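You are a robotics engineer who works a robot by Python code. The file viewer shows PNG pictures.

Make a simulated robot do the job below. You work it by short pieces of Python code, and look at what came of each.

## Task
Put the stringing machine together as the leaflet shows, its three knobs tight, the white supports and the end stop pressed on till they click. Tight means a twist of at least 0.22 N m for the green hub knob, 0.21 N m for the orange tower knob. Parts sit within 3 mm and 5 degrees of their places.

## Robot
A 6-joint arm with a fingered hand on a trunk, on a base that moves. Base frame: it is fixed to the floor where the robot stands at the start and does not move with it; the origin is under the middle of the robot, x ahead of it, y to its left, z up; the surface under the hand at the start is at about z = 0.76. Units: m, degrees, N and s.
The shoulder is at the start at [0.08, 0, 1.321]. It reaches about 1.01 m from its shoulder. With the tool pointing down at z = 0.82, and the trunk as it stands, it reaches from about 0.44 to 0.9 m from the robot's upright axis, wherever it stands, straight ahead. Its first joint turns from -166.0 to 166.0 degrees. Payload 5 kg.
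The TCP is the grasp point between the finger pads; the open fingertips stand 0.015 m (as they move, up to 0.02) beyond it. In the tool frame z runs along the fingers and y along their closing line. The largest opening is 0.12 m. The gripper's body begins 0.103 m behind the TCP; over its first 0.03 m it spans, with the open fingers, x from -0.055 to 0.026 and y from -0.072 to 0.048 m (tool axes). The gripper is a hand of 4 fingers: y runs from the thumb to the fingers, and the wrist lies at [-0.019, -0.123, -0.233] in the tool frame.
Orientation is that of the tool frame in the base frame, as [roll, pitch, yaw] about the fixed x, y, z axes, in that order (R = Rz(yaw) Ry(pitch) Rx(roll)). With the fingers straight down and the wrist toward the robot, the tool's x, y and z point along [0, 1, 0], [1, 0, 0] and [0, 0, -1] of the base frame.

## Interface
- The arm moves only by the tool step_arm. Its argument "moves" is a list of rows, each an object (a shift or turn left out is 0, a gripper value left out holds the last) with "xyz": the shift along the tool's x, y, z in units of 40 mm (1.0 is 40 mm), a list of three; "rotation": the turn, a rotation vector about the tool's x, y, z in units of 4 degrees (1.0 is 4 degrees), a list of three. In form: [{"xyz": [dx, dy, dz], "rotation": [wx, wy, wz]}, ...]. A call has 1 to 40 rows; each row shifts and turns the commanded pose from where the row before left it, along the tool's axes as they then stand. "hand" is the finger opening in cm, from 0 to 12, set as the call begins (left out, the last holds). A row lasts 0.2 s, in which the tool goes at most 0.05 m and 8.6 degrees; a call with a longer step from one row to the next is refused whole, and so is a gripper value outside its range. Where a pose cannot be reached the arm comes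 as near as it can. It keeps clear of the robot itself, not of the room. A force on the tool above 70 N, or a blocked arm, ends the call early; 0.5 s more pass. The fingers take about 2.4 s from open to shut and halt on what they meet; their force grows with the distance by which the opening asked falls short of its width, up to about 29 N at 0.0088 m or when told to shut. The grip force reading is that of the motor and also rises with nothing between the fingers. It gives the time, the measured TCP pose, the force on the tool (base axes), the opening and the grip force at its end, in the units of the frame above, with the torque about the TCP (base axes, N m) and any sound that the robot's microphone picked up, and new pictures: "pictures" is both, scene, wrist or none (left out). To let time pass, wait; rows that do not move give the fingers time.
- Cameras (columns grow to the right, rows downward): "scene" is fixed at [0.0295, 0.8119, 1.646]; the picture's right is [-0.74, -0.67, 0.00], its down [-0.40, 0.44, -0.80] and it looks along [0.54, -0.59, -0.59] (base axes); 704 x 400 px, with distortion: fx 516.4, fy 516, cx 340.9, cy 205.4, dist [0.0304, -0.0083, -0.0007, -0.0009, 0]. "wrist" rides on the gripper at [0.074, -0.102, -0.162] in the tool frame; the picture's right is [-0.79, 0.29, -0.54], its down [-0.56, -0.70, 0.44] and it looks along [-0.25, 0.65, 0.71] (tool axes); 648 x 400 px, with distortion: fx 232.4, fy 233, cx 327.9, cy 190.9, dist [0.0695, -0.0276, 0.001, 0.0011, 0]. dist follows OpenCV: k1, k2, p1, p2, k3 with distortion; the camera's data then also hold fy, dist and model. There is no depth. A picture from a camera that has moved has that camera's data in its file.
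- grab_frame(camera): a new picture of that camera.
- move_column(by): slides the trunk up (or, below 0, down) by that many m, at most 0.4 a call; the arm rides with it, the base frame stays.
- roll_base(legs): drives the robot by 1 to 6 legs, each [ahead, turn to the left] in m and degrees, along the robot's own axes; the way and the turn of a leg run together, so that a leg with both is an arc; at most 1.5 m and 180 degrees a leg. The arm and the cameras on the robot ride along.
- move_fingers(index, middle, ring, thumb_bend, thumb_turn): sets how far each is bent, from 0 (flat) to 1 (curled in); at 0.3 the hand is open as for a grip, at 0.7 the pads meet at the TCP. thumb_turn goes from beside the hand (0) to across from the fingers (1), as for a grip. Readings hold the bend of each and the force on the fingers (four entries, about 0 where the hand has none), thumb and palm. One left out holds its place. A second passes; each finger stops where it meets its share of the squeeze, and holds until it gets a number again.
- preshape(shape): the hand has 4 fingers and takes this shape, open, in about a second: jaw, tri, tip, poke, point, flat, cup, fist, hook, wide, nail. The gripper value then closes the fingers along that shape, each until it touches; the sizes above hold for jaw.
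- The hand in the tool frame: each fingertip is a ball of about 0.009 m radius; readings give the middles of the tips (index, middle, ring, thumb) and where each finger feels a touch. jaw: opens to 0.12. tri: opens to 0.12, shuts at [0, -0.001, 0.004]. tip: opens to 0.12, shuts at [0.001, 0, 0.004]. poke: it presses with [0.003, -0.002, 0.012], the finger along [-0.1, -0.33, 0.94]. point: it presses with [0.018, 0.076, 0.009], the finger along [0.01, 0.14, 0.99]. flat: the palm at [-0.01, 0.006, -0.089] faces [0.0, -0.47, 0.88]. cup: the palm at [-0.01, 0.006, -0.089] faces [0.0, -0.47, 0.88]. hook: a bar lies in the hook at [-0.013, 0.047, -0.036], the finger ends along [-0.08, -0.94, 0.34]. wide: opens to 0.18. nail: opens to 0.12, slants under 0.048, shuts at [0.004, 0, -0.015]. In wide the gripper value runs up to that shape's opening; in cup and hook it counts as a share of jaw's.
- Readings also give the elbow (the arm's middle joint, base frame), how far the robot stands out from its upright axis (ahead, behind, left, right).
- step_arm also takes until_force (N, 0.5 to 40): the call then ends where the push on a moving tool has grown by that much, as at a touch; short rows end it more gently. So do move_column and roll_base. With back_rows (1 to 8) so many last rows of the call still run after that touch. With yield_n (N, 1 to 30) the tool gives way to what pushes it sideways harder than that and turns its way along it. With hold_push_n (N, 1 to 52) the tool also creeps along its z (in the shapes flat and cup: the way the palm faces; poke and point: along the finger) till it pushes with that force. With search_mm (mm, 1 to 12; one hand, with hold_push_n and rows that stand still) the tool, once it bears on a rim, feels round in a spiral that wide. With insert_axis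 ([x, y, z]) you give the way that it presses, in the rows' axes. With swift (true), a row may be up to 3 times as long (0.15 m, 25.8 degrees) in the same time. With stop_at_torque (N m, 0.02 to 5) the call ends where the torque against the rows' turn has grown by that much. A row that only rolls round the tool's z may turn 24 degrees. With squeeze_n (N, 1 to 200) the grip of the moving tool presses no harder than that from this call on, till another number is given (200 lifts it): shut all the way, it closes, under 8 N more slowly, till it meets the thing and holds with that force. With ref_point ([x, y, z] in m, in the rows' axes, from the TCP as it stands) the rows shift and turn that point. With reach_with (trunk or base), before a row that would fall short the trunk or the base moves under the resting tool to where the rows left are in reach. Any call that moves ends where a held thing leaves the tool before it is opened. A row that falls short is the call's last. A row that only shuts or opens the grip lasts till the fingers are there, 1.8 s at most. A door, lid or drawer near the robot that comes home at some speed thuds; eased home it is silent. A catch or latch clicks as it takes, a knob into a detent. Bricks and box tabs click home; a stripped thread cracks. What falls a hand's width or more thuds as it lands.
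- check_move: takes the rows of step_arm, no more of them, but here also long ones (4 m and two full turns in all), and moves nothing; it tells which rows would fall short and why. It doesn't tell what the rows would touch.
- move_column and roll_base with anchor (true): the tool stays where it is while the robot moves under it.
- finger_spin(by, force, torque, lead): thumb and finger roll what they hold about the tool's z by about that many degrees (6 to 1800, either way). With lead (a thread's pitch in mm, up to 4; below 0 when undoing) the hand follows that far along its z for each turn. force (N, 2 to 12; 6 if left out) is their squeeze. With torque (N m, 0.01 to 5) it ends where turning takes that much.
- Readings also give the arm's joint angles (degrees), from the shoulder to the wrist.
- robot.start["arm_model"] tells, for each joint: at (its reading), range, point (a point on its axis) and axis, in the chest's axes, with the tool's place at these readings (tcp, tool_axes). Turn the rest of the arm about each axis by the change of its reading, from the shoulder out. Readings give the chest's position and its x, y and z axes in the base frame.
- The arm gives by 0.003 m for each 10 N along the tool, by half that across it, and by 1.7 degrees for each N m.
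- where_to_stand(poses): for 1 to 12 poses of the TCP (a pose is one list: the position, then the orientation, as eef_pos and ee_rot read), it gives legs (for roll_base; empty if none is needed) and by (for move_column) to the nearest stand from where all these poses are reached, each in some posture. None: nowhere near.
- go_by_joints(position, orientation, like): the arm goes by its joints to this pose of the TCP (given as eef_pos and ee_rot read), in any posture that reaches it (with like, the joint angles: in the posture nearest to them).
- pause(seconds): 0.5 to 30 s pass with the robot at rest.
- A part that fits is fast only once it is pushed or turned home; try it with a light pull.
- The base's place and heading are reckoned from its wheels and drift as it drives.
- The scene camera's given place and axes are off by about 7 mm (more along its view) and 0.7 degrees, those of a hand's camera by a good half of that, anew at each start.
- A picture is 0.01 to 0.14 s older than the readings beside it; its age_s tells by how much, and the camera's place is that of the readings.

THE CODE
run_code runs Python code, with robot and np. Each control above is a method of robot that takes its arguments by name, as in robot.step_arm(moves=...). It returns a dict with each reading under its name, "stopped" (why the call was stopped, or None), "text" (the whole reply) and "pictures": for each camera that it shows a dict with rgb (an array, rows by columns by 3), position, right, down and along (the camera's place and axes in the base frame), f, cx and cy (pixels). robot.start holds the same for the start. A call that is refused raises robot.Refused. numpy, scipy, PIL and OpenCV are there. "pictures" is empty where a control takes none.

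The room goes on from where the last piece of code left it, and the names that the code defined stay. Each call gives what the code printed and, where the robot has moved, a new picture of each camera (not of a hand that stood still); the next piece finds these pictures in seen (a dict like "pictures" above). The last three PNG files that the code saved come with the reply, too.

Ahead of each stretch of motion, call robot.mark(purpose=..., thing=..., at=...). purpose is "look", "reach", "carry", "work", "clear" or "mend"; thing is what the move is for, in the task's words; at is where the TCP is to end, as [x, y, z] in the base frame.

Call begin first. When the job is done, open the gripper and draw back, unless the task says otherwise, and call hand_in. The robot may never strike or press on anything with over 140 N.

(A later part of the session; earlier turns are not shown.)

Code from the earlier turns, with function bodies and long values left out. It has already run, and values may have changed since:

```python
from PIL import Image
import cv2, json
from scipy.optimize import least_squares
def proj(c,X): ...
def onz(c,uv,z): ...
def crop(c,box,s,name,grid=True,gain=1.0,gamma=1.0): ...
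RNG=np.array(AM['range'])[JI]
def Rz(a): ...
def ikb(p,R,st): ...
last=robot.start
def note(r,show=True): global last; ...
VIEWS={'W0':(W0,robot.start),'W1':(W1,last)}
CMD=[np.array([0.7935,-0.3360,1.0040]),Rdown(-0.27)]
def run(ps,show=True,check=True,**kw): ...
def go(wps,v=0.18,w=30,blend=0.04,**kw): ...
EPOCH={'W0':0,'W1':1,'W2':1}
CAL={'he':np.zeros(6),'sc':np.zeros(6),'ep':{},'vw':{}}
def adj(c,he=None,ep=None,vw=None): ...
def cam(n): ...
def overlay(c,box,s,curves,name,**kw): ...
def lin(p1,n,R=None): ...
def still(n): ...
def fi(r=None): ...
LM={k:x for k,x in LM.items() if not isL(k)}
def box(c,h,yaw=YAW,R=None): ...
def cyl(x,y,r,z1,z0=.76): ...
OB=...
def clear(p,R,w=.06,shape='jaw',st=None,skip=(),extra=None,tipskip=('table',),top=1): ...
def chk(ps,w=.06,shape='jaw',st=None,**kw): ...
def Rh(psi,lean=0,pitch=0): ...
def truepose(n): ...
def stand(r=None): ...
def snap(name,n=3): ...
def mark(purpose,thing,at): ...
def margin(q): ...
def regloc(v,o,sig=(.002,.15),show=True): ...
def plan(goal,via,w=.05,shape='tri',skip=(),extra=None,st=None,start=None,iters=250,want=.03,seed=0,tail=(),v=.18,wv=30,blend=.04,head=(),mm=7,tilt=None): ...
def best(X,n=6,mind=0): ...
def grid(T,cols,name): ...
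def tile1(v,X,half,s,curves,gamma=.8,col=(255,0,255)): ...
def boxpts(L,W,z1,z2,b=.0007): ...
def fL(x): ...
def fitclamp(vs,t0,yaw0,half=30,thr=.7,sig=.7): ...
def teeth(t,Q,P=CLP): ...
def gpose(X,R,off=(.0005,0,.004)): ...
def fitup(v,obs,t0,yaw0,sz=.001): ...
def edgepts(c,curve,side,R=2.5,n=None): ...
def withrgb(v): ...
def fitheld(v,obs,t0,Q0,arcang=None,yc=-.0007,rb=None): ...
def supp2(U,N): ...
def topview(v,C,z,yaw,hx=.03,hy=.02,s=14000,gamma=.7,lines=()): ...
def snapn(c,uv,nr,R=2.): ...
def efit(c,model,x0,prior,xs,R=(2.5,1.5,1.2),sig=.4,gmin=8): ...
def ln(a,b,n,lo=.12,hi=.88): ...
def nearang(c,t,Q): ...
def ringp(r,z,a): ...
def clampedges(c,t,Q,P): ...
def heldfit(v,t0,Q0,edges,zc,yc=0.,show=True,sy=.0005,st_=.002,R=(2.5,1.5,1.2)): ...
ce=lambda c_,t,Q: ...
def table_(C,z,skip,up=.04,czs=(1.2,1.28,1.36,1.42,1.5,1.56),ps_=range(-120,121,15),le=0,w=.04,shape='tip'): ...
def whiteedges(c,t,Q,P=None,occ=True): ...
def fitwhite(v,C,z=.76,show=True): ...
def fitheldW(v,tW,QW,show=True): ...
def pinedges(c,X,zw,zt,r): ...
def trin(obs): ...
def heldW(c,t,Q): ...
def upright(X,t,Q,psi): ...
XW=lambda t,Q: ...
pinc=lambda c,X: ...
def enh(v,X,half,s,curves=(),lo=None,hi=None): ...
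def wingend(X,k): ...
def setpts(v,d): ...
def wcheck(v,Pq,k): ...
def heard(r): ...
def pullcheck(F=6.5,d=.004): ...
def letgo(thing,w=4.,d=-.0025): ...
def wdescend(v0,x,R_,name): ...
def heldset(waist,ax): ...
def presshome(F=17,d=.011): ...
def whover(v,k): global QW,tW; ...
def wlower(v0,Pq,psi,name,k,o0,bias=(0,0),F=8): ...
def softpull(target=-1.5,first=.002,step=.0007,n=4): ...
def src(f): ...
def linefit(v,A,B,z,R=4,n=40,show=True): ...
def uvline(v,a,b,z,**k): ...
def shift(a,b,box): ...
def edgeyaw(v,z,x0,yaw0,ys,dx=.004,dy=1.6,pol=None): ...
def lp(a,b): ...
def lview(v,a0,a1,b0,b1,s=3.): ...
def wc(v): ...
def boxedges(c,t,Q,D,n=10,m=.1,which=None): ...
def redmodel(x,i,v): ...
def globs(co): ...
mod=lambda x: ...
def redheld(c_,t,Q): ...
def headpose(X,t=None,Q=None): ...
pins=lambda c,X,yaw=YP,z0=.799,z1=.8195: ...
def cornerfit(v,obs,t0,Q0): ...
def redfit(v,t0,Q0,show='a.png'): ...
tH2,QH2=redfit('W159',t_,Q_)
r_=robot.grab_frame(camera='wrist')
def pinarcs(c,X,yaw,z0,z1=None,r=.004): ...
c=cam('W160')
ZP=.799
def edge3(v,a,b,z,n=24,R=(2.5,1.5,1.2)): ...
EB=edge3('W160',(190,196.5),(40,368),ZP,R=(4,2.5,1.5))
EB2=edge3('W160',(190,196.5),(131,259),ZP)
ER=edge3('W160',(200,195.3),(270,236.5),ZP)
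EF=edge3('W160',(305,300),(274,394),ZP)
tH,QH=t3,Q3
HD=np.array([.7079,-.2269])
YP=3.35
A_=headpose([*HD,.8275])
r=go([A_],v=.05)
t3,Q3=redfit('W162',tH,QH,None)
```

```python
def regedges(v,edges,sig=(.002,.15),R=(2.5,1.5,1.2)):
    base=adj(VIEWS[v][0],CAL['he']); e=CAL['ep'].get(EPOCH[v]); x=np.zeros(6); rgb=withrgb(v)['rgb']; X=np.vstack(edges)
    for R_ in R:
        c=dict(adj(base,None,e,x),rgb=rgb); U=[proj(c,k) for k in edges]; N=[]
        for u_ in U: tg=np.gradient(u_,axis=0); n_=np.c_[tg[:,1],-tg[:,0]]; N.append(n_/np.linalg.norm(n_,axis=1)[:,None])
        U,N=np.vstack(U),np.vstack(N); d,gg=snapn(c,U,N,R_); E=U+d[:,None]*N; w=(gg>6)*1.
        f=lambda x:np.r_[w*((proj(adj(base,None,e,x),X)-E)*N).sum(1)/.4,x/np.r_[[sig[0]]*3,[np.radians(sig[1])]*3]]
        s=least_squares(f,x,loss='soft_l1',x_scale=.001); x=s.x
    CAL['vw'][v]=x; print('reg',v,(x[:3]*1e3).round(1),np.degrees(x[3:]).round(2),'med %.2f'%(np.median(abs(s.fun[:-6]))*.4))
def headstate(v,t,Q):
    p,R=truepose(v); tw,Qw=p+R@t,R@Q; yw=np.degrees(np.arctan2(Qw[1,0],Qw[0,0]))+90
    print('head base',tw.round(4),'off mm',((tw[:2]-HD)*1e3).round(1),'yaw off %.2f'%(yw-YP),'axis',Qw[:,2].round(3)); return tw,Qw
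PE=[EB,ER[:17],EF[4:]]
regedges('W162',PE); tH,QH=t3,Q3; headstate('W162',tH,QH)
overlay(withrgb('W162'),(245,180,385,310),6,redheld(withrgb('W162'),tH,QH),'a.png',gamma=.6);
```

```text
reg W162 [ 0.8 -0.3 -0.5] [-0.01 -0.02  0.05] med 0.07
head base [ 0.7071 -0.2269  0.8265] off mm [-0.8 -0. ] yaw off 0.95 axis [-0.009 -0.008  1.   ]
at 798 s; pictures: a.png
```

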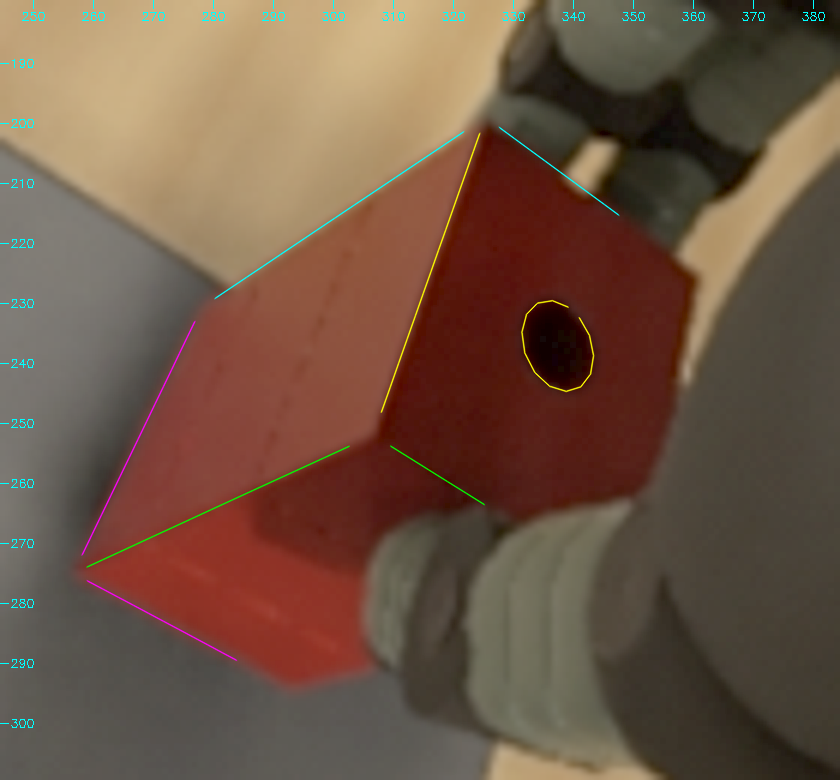

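```python
CMD[0],CMD[1]=truepose('W162')
p1,R1=headpose([*HD,.8235]); p2,_=headpose([*HD,.793])
ps=lin(p1,2,R1)+[(p1+(p2-p1)*i/10,R1) for i in range(1,11)]
r=run(ps,until_force=7); fi(); snap('W163'); t3,Q3=redfit('W163',tH,QH,'a.png'); regedges('W163',PE); headstate('W163',t3,Q3)
```

```text
t 801.4 pos [0.7076, -0.2337, 0.8812] rot [178.2, 4.2, 2.0] F [-0.4, -0.9, -3.4] T [-0.01, -0.02, -0.01] w 0.0435 ff 26.2 q [-31.3, 17.2, 0.0, 71.0, -39.0, -86.4, 81.8] stop stopped in row 12: the force on the tool changed by as much as was asked; the commanded pose now lies on the row's line, as far along as the tool got
{'touch': [[0.011, 0.0248, 0.0046], [-0.011, 0.0256, 0.004], None, [0.0, -0.0271, 0.0027]], "joints allow a turn about the tool's z of": [50.0, -180.0], 'stopped in row 12': "the force on the tool changed by as much as was asked; the commanded pose now lies on the row's line, as far along as the tool got"}
   tips [0.0103, 0.031, 0.005] [-0.0115, 0.0308, 0.0033] [0.0009, -0.032, 0.0028] forces [13.0, 11.4, 0.1, 0.0, 24.1, 0.1] bend [0.55, 0.55, 1.0, 0.55, 1.0]
W163 shift [ 0.2 -0.2 -0.4] rot [-0.2  0.3  0.9] sd [0.2 0.3 0.5] [0.2 0.1 0.2] med 0.12
   base [ 0.0075 -0.003   0.0813] axis [-0.078  0.029 -0.997] x [0.009 1.    0.028] top [ 0.0005 -0.0004 -0.0079]
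reg W163 [-0.  -0.9 -0.4] [-0.03  0.    0.03] med 0.09
head base [ 0.7075 -0.2272  0.7996] off mm [-0.4 -0.3] yaw off -0.33 axis [-0.004  0.003  1.   ]
at 801 s; pictures: scene, wrist, a.png
```

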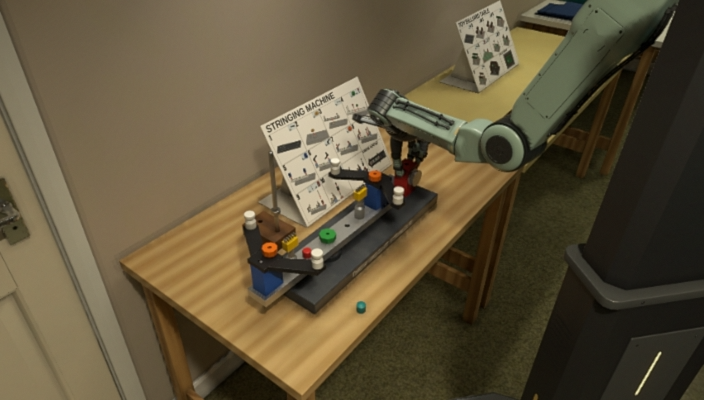

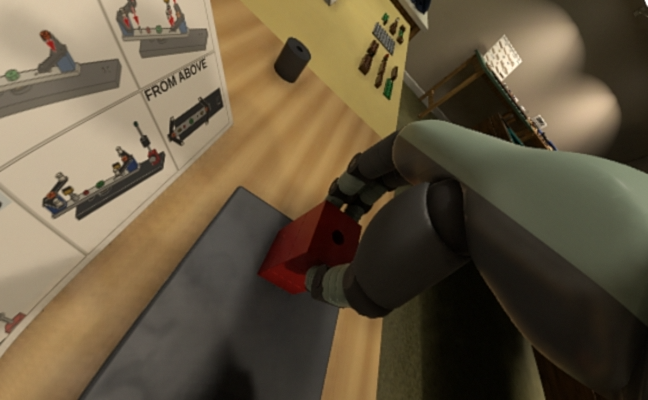

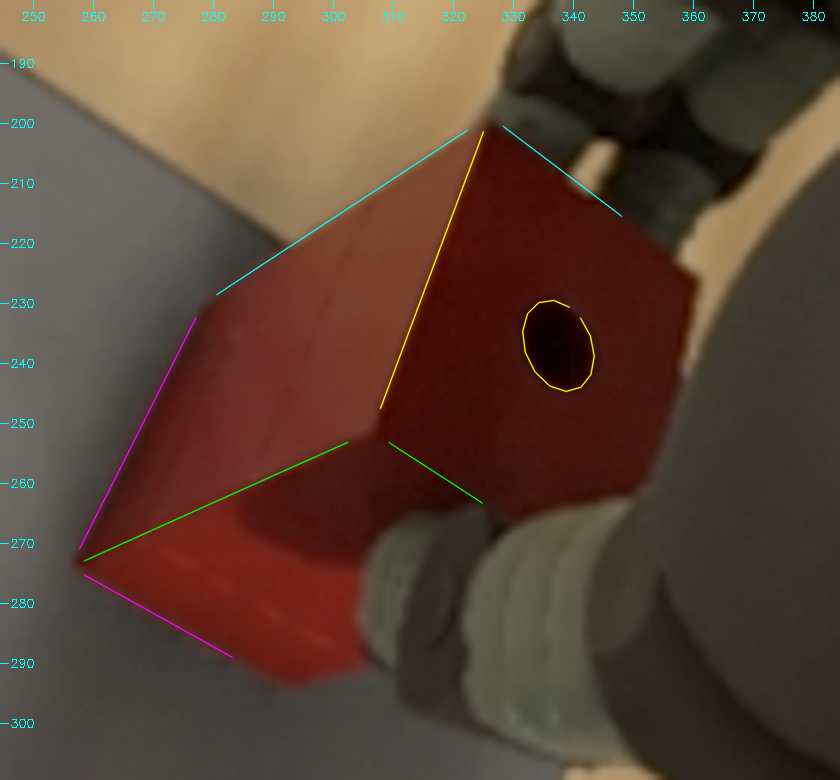

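```python
tHW,QHW=headstate('W163',t3,Q3); HOLE=tHW+[0,0,.0895]
OB['red']=box([*tHW[:2],.8445],[.026,.022,.045],-90+YP); OB['drum']=box([tHW[0]-.031,tHW[1]-.002,.85],[.022,.01,.022],-90+YP); OB.pop('hpins')
print(OB['rod'],OB['collar'],OB['block'],[(k,LM[k].round(4)) for k in LM if 'rod' in k or 'coll' in k])
RODc=np.array([.8486,.141,.9]); Bv=best(RODc-[0,0,.06],14); print([(d,v) for d,v,_ in Bv]); print([(d,v) for d,v,_ in best([.8486,.141,1.03],14)])
T_=[]
for v in ('W119','W123','W129','W112','W152','W138'):
    c=wc(v); U_=proj(c,np.array([[.8486,.141,.77],[.8486,.141,1.04]])); m_=U_.mean(0); h_=max(abs(U_[0]-U_[1]).max()/2+20,60)
    im=crop(c,(m_[0]-h_,m_[1]-h_,m_[0]+h_,m_[1]+h_),640/2/h_,None,gamma=.7); im=cv2.resize(im,(640,640)); cv2.putText(im,v,(40,40),0,.6,(0,255,0)); T_.append(im)
grid(T_,3,'a.png')
```

```text
head base [ 0.7075 -0.2272  0.7996] off mm [-0.4 -0.3] yaw off -0.33 axis [-0.004  0.003  1.   ]
('c', array([0.8486, 0.141 , 0.898 ]), 0.007, 0.138) ('c', array([0.8472, 0.1423, 0.859 ]), 0.011, 0.009000000000000008) ('b', array([0.878, 0.145, 0.779]), array([0.06 , 0.04 , 0.019]), array([[ 0.9978, -0.0663,  0.    ],
       [ 0.0663,  0.9978,  0.    ],
       [ 0.    ,  0.    ,  1.    ]])) [('rodfoot', array([0.8496, 0.1423, 0.7971])), ('rodtop', array([0.8487, 0.1406, 1.0336]))]
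[(0.275, 'W38'), (0.276, 'W39'), (0.297, 'W124'), (0.298, 'W122'), (0.299, 'W123'), (0.31, 'W24'), (0.312, 'W121'), (0.313, 'W115'), (0.313, 'W120'), (0.315, 'W27'), (0.32, 'W114'), (0.327, 'W119'), (0.335, 'W113'), (0.341, 'W25')]
[(0.177, 'W119'), (0.224, 'W24'), (0.271, 'W28'), (0.276, 'W12'), (0.277, 'W15'), (0.288, 'W43'), (0.311, 'W107'), (0.311, 'W108'), (0.316, 'W31'), (0.316, 'W32'), (0.317, 'W106'), (0.331, 'W59'), (0.337, 'W63'), (0.342, 'W87')]
PIL/Image.py:3578: DecompressionBombWarning: Image size (109495296 pixels) exceeds limit of 89478485 pixels, could be decompression bomb DOS attack.
  warnings.warn(
at 801 s; pictures: a.png
```

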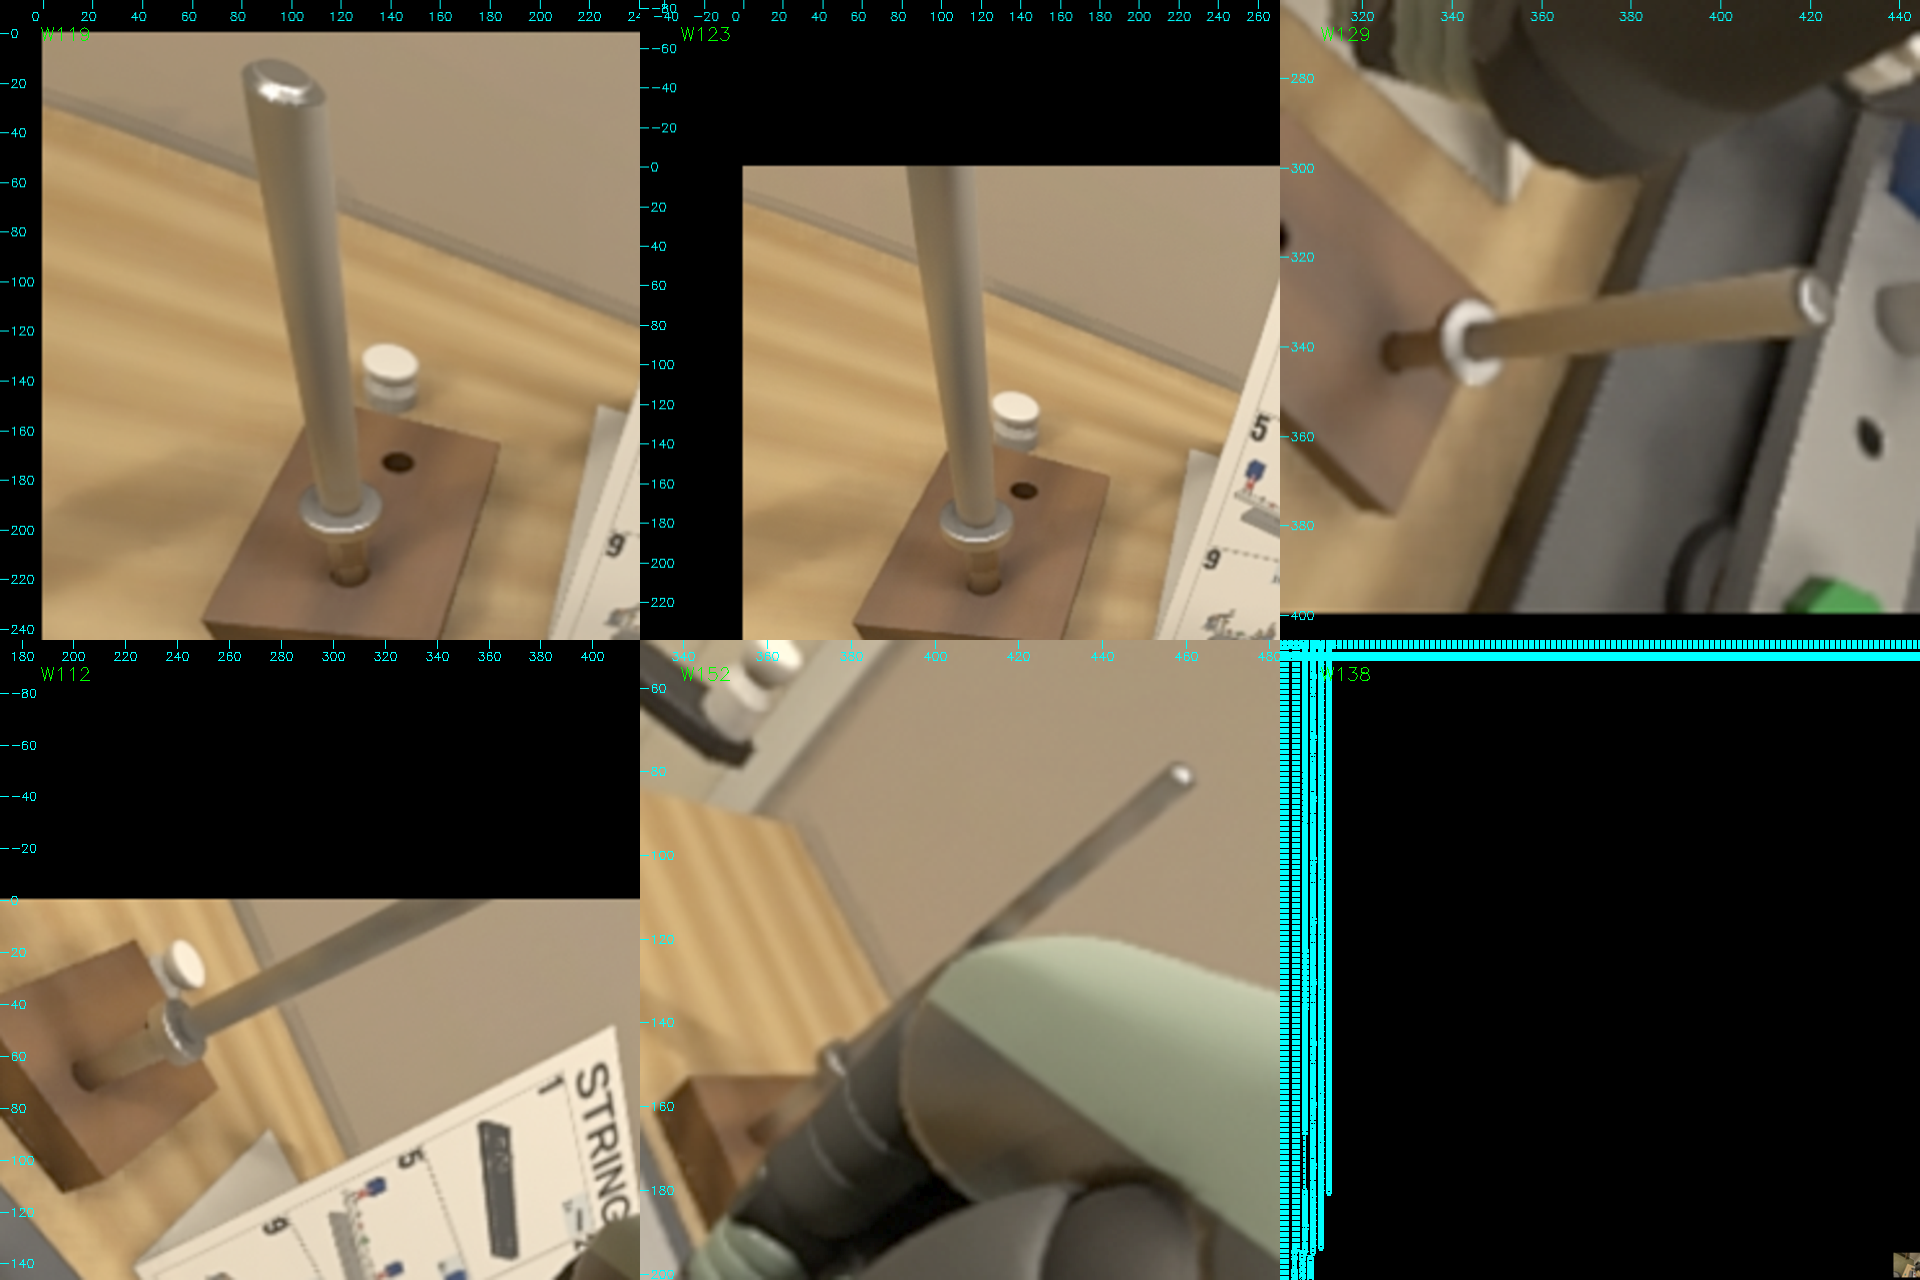

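```python
def sil(c,A,B,r,s0=0,s1=1,n=12):
    "the two silhouette lines of a cylinder"
    a=(B-A)/np.linalg.norm(B-A); e=c['position']-A; e=e-a*(e@a); D=np.linalg.norm(e); e/=D; f=np.cross(a,e); k=r/D
    return [A+(B-A)*np.linspace(s0,s1,n)[:,None]+r*(k*e+sg*np.sqrt(1-k*k)*f) for sg in (1,-1)]
def arc(c,C,a,r,a0,a1,n=10):
    "arc round C (axis a); 0 = toward the camera"
    a=a/np.linalg.norm(a); e=c['position']-C; e=e-a*(e@a); e/=np.linalg.norm(e); f=np.cross(a,e); t=np.radians(np.linspace(a0,a1,n))[:,None]
    return C+r*(np.cos(t)*e+np.sin(t)*f)
def rodm(c,x,dv,s0=.35,s1=.97,top=True,col=True):
    A=np.array([x[0],x[1],.797])+dv; B=np.array([x[2],x[3],x[4]])+dv; a=(B-A)/np.linalg.norm(B-A); C=A+a*(x[6]-.797)
    out=sil(c,A,B,x[5],s0,s1)
    if top: out.append(arc(c,B,a,x[5]*.95,110,250,6))
    if col: out+= [arc(c,C,a,x[7],70,130,5),arc(c,C,a,x[7],-130,-70,5),arc(c,C,a,x[5],-70,70,6)]
    return out
RV={'W119':{},'W129':{},'W123':dict(s1=.8,top=False),'W152':dict(s0=.62,col=False)}
x=np.r_[.8496,.1423,.8487,.1406,1.0336,.0058,.861,.0125,np.zeros(12)]
for R_ in (3,2,1.3):
    dat=[]
    for i,(v,kw) in enumerate(RV.items()):
        c=wc(v); U=[proj(c,e) for e in rodm(c,x,x[8+3*i:11+3*i],**kw)]; N=[]
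        for u_ in U: tg=np.gradient(u_,axis=0); n_=np.c_[tg[:,1],-tg[:,0]]; N.append(n_/np.linalg.norm(n_,axis=1)[:,None])
        U,N=np.vstack(U),np.vstack(N); d,gg=snapn(c,U,N,R_); dat.append((c,U+d[:,None]*N,N,gg>8,kw))
    f=lambda x:np.concatenate([w*((proj(c,np.vstack(rodm(c,x,x[8+3*i:11+3*i],**kw)))-E)*N).sum(1)/.4 for i,(c,E,N,w,kw) in enumerate(dat)]+[x[8:]/.001])
    s=least_squares(f,x,x_scale=.001,loss='soft_l1'); x=s.x
print(x[:8].round(4),(x[8:]*1e3).round(1).reshape(4,3)); xr=x.copy()
T_=[]
for i,(v,kw) in enumerate(RV.items()):
    c=wc(v); U_=proj(c,np.array([[.8486,.141,.78],[.8486,.141,1.04 if v!='W123' else .98]])); m_=U_.mean(0); h_=max(abs(U_[0]-U_[1]).max()/2+14,50)
    im=overlay(c,(m_[0]-h_,m_[1]-h_,m_[0]+h_,m_[1]+h_),800/2/h_,rodm(c,x,x[8+3*i:11+3*i],**kw),None,gamma=.7); T_.append(cv2.resize(im,(800,800)))
grid(T_,2,'a.png')
```

```text
[0.8479 0.1418 0.8477 0.1406 1.034  0.0059 0.8649 0.0116] [[-0.3  0.3  0.7]
 [ 0.1  0.4 -0.9]
 [-0.1 -0.2  0.8]
 [ 0.4 -0.5 -0.6]]
at 801 s; pictures: a.png
```

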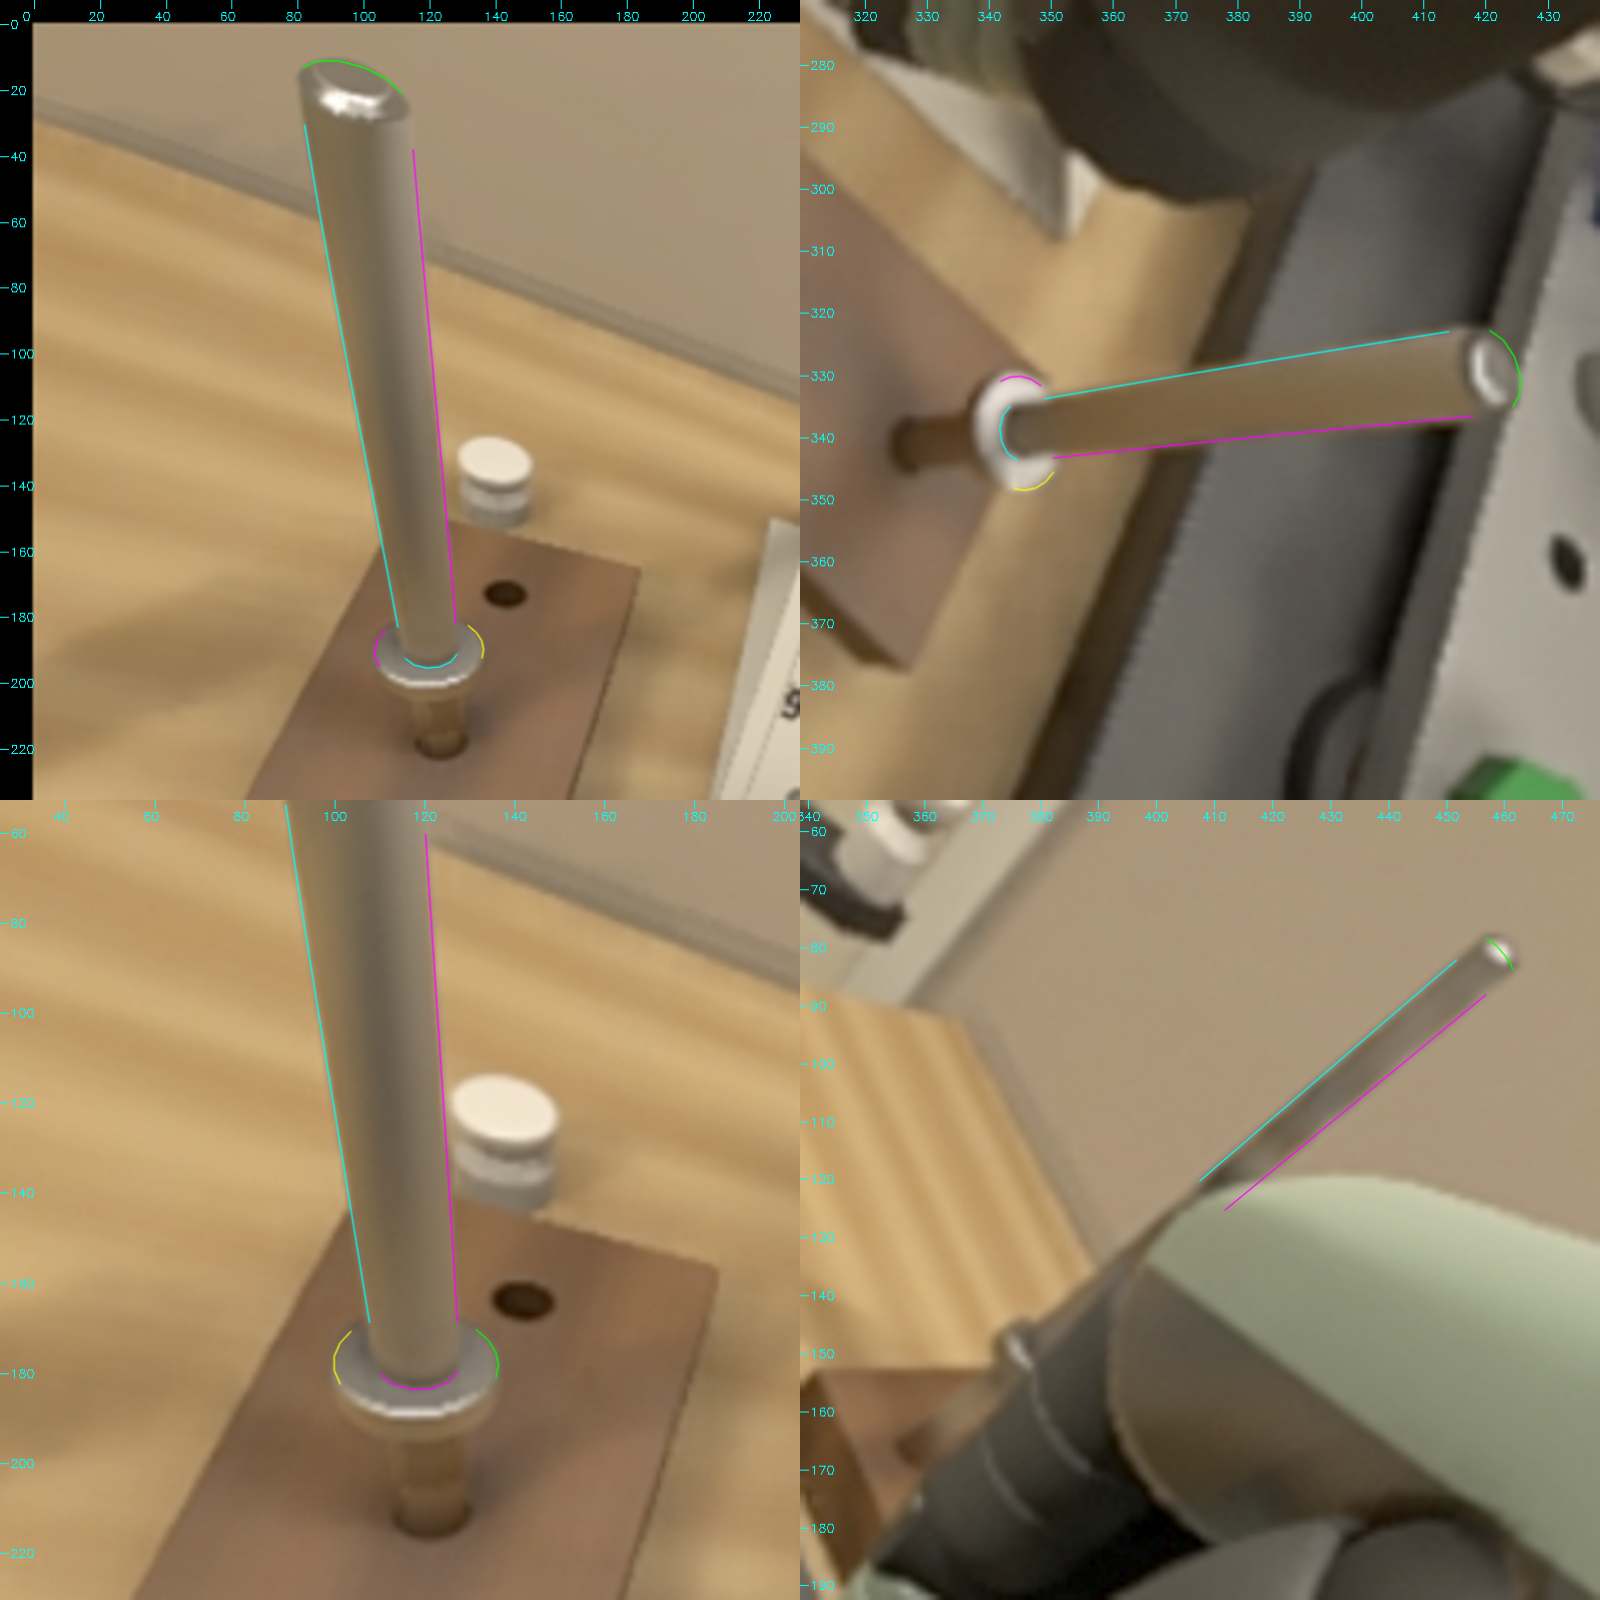

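```python
st0=stand(); print(st0,last['trunk travel left (down, up)'])
RT=np.array([.8477,.1406,1.034])
for cz in (1.54,1.56):
    s_=(*st0[:3],cz); print('cz',cz)
    for nm,P in (('pick',RT-[0,0,.026]),('pick hi',RT+[0,0,.03]),('mid',[.85,-.02,1.13]),('put hi',[*HOLE[:2],1.15]),('put',[*HOLE[:2],1.10])):
        for lean in (0,15):
            print('  %-8s lean %d'%(nm,lean),[(ps_,round(margin(ikb(np.array(P),Rh(ps_,lean),s_)))) for ps_ in range(-60,61,15)])
print(RNG)
```

```text
(0.14282376538231337, 0.003461622303596144, -37.40075109792998, 1.54) [-0.819, 0.021]
cz 1.54
  pick     lean 0 [(-60, 23), (-45, 29), (-30, 35), (-15, 41), (0, 45), (15, 46), (30, 46), (45, 42), (60, 38)]
  pick     lean 15 [(-60, 30), (-45, 38), (-30, 44), (-15, 48), (0, 49), (15, 47), (30, 44), (45, 39), (60, 31)]
  pick hi  lean 0 [(-60, 16), (-45, 22), (-30, 28), (-15, 33), (0, 36), (15, 38), (30, 37), (45, 35), (60, 30)]
  pick hi  lean 15 [(-60, 23), (-45, 30), (-30, 36), (-15, 40), (0, 41), (15, 39), (30, 36), (45, 32), (60, 27)]
  mid      lean 0 [(-60, 11), (-45, 17), (-30, 22), (-15, 25), (0, 26), (15, 26), (30, 24), (45, 20), (60, 16)]
  mid      lean 15 [(-60, 20), (-45, 25), (-30, 28), (-15, 29), (0, 28), (15, 25), (30, 21), (45, 17), (60, 13)]
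  put hi   lean 0 [(-60, 8), (-45, 12), (-30, 14), (-15, 15), (0, 13), (15, 10), (30, 6), (45, 1), (60, -5)]
  put hi   lean 15 [(-60, 16), (-45, 18), (-30, 18), (-15, 16), (0, 12), (15, 7), (30, 2), (45, -4), (60, -9)]
  put      lean 0 [(-60, 15), (-45, 20), (-30, 23), (-15, 23), (0, 21), (15, 17), (30, 12), (45, 6), (60, 0)]
  put      lean 15 [(-60, 24), (-45, 27), (-30, 26), (-15, 23), (0, 18), (15, 13), (30, 7), (45, 1), (60, -5)]
cz 1.56
  pick     lean 0 [(-60, 26), (-45, 31), (-30, 38), (-15, 44), (0, 48), (15, 50), (30, 49), (45, 45), (60, 41)]
  pick     lean 15 [(-60, 33), (-45, 40), (-30, 47), (-15, 50), (0, 53), (15, 51), (30, 46), (45, 42), (60, 26)]
  pick hi  lean 0 [(-60, 18), (-45, 24), (-30, 30), (-15, 36), (0, 39), (15, 41), (30, 40), (45, 37), (60, 33)]
  pick hi  lean 15 [(-60, 26), (-45, 33), (-30, 39), (-15, 43), (0, 44), (15, 42), (30, 39), (45, 34), (60, 30)]
  mid      lean 0 [(-60, 14), (-45, 19), (-30, 24), (-15, 28), (0, 29), (15, 29), (30, 26), (45, 23), (60, 18)]
  mid      lean 15 [(-60, 22), (-45, 27), (-30, 31), (-15, 32), (0, 31), (15, 28), (30, 24), (45, 19), (60, 15)]
  put hi   lean 0 [(-60, 11), (-45, 15), (-30, 18), (-15, 18), (0, 16), (15, 13), (30, 8), (45, 3), (60, -3)]
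  put hi   lean 15 [(-60, 19), (-45, 22), (-30, 21), (-15, 18), (0, 14), (15, 9), (30, 4), (45, -2), (60, -8)]
  put      lean 0 [(-60, 18), (-45, 23), (-30, 26), (-15, 26), (0, 24), (15, 20), (30, 15), (45, 9), (60, 3)]
  put      lean 15 [(-60, 28), (-45, 29), (-30, 29), (-15, 26), (0, 21), (15, 15), (30, 9), (45, 3), (60, -2)]
[[-164.  164.]
 [ -66.  124.]
 [   2.  147.]
 [-164.  164.]
 [-115.  115.]
 [-172.  172.]]
at 801 s; pictures: none, as the robot has not moved
```

```python
OB['rod']=cyl(.8478,.141,.007,1.035); OB['collar']=cyl(.8478,.1415,.012,.866,.855)
CMD[0],CMD[1]=truepose('W163'); p0,R0=CMD[0].copy(),CMD[1].copy()
PSR=-25
Hv=(RT+[0,0,.03],Rh(PSR))
ps=plan(Hv,[(np.array([.74,-.15,1.02]),Rh(-65)),(np.array([.81,.03,1.075]),Rh(-40))],w=.075,shape='tri',head=[(p0+[0,0,.04],R0)],skip=('red','drum'),iters=150,want=.03,tilt=.3)
chk(ps[2:],.075,'tri'); print(clear(*Hv,.115,'tip',top=3))
```

```text
rows 16 min joint margin 24 at 2 [(0.031, 'mR0', 'tip', 4), (0.031, 'sRB', 'tip', 7), (0.033, 'rod', 'tip', 13), (0.04, 'mR2', 'tip', 4)]
via [([0.769, -0.139, 0.979], -67, 0), ([0.832, 0.081, 1.047], -37, 1)] len 0.46
rows 14 min joint margin 24 at 0 [(0.027, 'red', 'tip', 0), (0.031, 'mR0', 'tip', 2), (0.031, 'sRB', 'tip', 5), (0.033, 'rod', 'tip', 11)]
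([(0.054, 'rod', 'tip'), (0.08, 'leaflet', 'tip'), (0.126, 'sLB', 'tip')], 29.43677855724947)
at 801 s; pictures: none, as the robot has not moved
```

```python
mark('clear','red head',p0+[0,0,.04])
r=run(still(4),hand=7.5,show=False); print(r['width'],r.get('heard'),r['wrist_force'])
snap('W164')
if r['width']>.062:
    mark('reach','rod',RT-[0,0,.026])
    r=run(ps); r=robot.preshape(shape='tip'); note(r); fi(); snap('W165')
    c=wc('W165'); overlay(c,(220,170,400,330),6,rodm(c,xr,np.zeros(3)),'a.png',gamma=.7)
    overlay(withrgb('W164'),(245,180,385,310),6,redheld(withrgb('W164'),t3,Q3),'b.png',gamma=.6);
```

```text
{'mean force': [-0.22, -0.25, 0.21], "joints allow a turn about the tool's z of": [50.0, -180.0]}
0.0749 None [0.1, 0.5, 0.4]
t 807.2 pos [0.8542, 0.1337, 1.0634] rot [-179.9, 0.3, 64.4] F [0.4, -0.8, 0.2] T [0.0, 0.02, 0.0] w 0.0749 ff 0.2 q [-60.3, 30.6, 0.0, 80.9, -26.8, -85.5, 43.9] stop None
{"joints allow a turn about the tool's z of": [70.0, -130.0]}
   meas-cmd mm [ 4.2  0.6 -0.6] deg [-0.23  0.22 -0.1 ]
t 808.1 pos [0.8539, 0.1335, 1.0631] rot [-179.9, 0.2, 64.4] F [-0.3, 0.6, 0.3] T [0.0, 0.02, 0.01] w 0.1098 ff 0.1 q [-60.3, 30.5, 0.0, 81.1, -26.8, -85.5, 43.8] stop None
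   tips [0.0023, 0.0677, 0.0034] [-0.0122, -0.0037, -0.0529] [0.0002, -0.0695, 0.0017] forces [0.0, 0.1, 0.1, 0.0, 0.0, 0.1] bend [0.31, 0.92, 0.95, 0.33, 0.98]
at 808 s; pictures: scene, wrist, a.png, b.png
```

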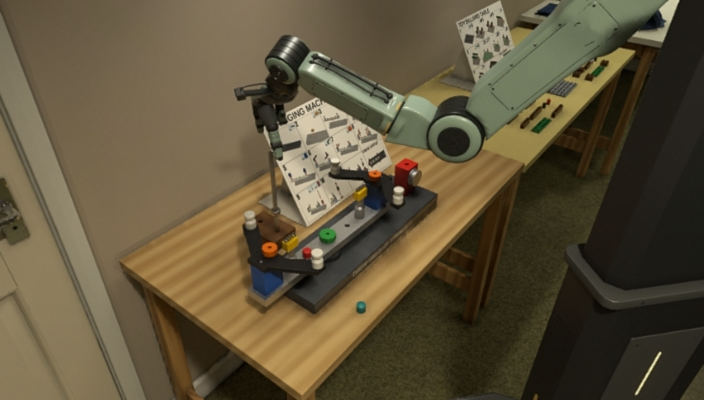

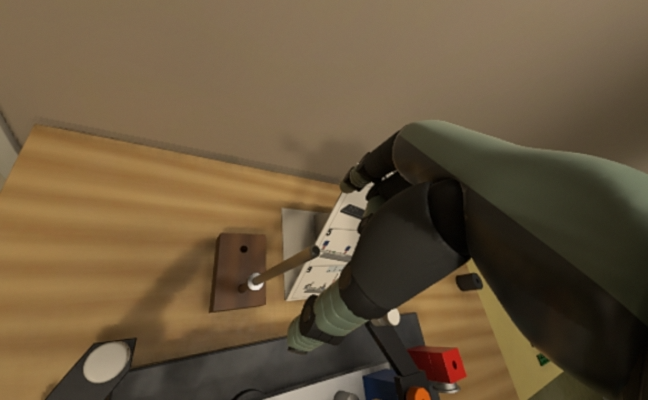

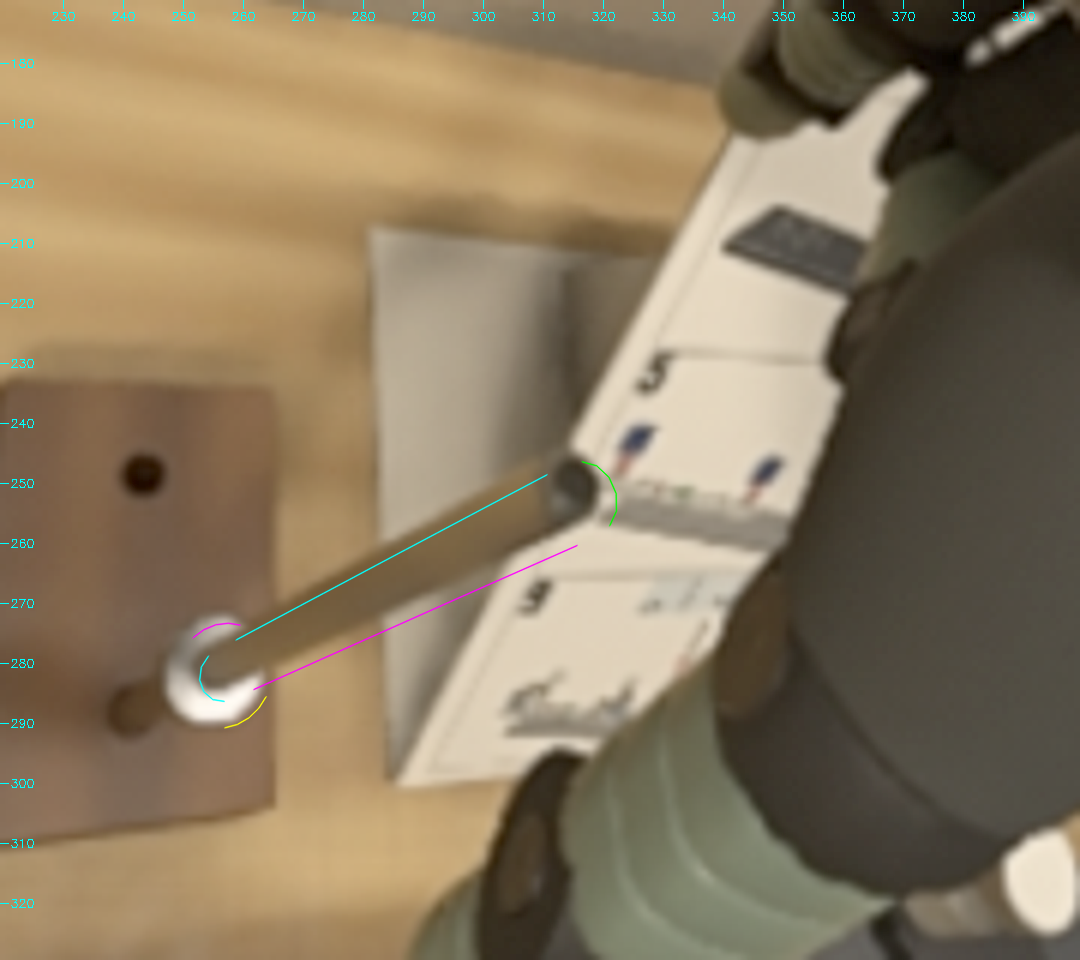

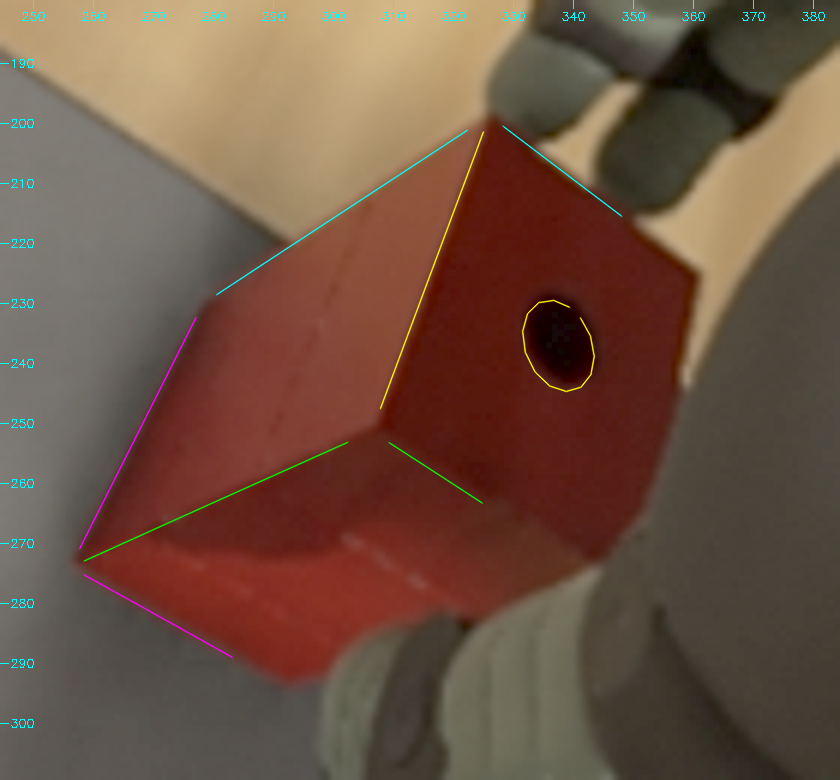

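```python
def rodedges(c): 
    A=np.array([xr[0],xr[1],.797]); B=np.array([xr[2],xr[3],xr[4]]); a=(B-A)/np.linalg.norm(B-A); C=A+a*(xr[6]-.797)
    return sil(c,A,B,.006,.42,.97,14)+[arc(c,B,a,.0057,110,250,7),arc(c,C,a,.0118,-130,130,14),arc(c,C,a,.006,-70,70,6),arc(c,A,a,.0062,-70,70,6)]
regedges('W165',rodedges(cam('W165')),R=(4,2.5,1.5,1.2))
c=wc('W165'); overlay(c,(225,230,335,310),10,rodedges(c),'a.png',gamma=.7)
p,R=truepose('W165'); print(p,R.T@(RT-p))
print(proj(c,HOLE)); Image.fromarray(tile1('W165',HOLE,25,10,[ringp(.0063,0,np.linspace(0,360,30))+HOLE])).save('b.png')
```

```text
reg W165 [-3.5 -0.4  3.6] [-0.08 -0.26 -0.02] med 0.17
[0.8486 0.1408 1.0662] [-0.0004 -0.0009  0.0322]
[[452.4463 363.6405]]
at 808 s; pictures: a.png, b.png
```

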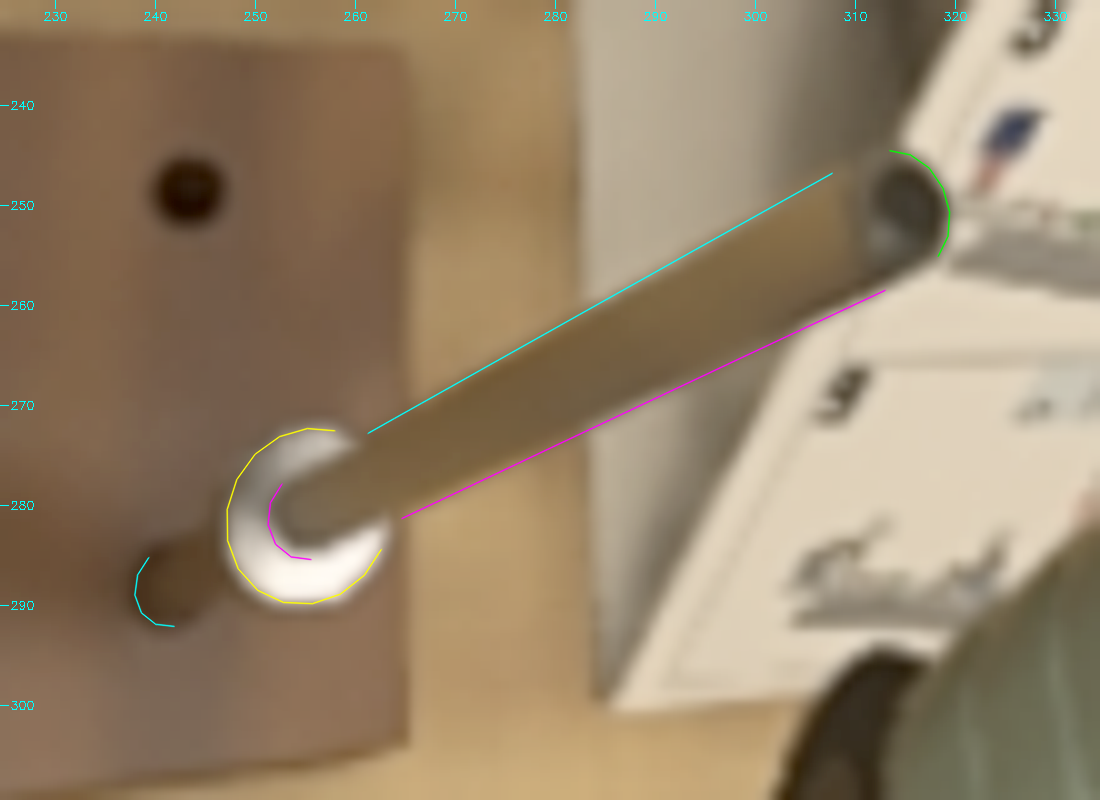

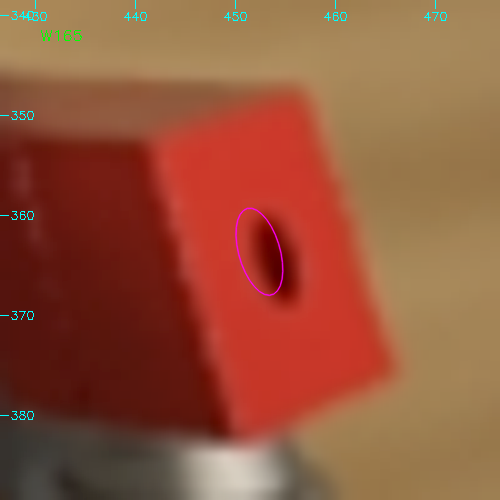

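```python
CMD[0],CMD[1]=truepose('W165')
Gp=gpose(RT-[0,0,.028],Rh(PSR),off=(.0008,0,.004)); print(Gp[0]-CMD[0])
r=go([Gp],v=.05,hand=3.2); fi(); snap('W166')
def rodedges2(c): 
    A=np.array([xr[0],xr[1],.797]); B=np.array([xr[2],xr[3],xr[4]]); a=(B-A)/np.linalg.norm(B-A); C=A+a*(xr[6]-.797)
    return sil(c,A,B,.006,.42,.72,10)+[arc(c,B,a,.0057,110,250,7),arc(c,C,a,.0118,-130,130,14),arc(c,C,a,.006,-70,70,6),arc(c,A,a,.0062,-70,70,6)]
regedges('W166',rodedges2(cam('W166')),R=(4,2.5,1.5,1.2))
c=wc('W166'); overlay(c,(230,190,380,310),8,rodedges2(c),'a.png',gamma=.6)
p,R=truepose('W166'); print(p,R.T@(RT-p))
```

```text
[-0.0013 -0.0009 -0.0562]
t 810.4 pos [0.8516, 0.1314, 1.0077] rot [-179.9, 0.2, 64.4] F [0.2, 0.9, -0.2] T [0.03, 0.0, -0.03] w 0.0319 ff 0.0 q [-60.1, 28.7, 0.0, 74.4, -27.3, -78.0, 47.6] stop None
{"joints allow a turn about the tool's z of": [60.0, -120.0]}
   meas-cmd mm [ 2.  -1.  -2.3] deg [-0.14  0.18 -0.1 ]
   tips [0.0008, 0.0205, 0.0041] [-0.0123, -0.004, -0.0556] [0.001, -0.0233, 0.0033] forces [0.0, 0.1, 0.0, 0.0, 0.0, 0.0] bend [0.62, 0.93, 0.95, 0.59, 1.0]
reg W166 [-1.9  2.3  2.4] [-0.11 -0.3  -0.01] med 0.23
[0.8481 0.1396 1.0094] [ 0.0006 -0.0006 -0.0246]
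at 810 s; pictures: scene, wrist, a.png
```

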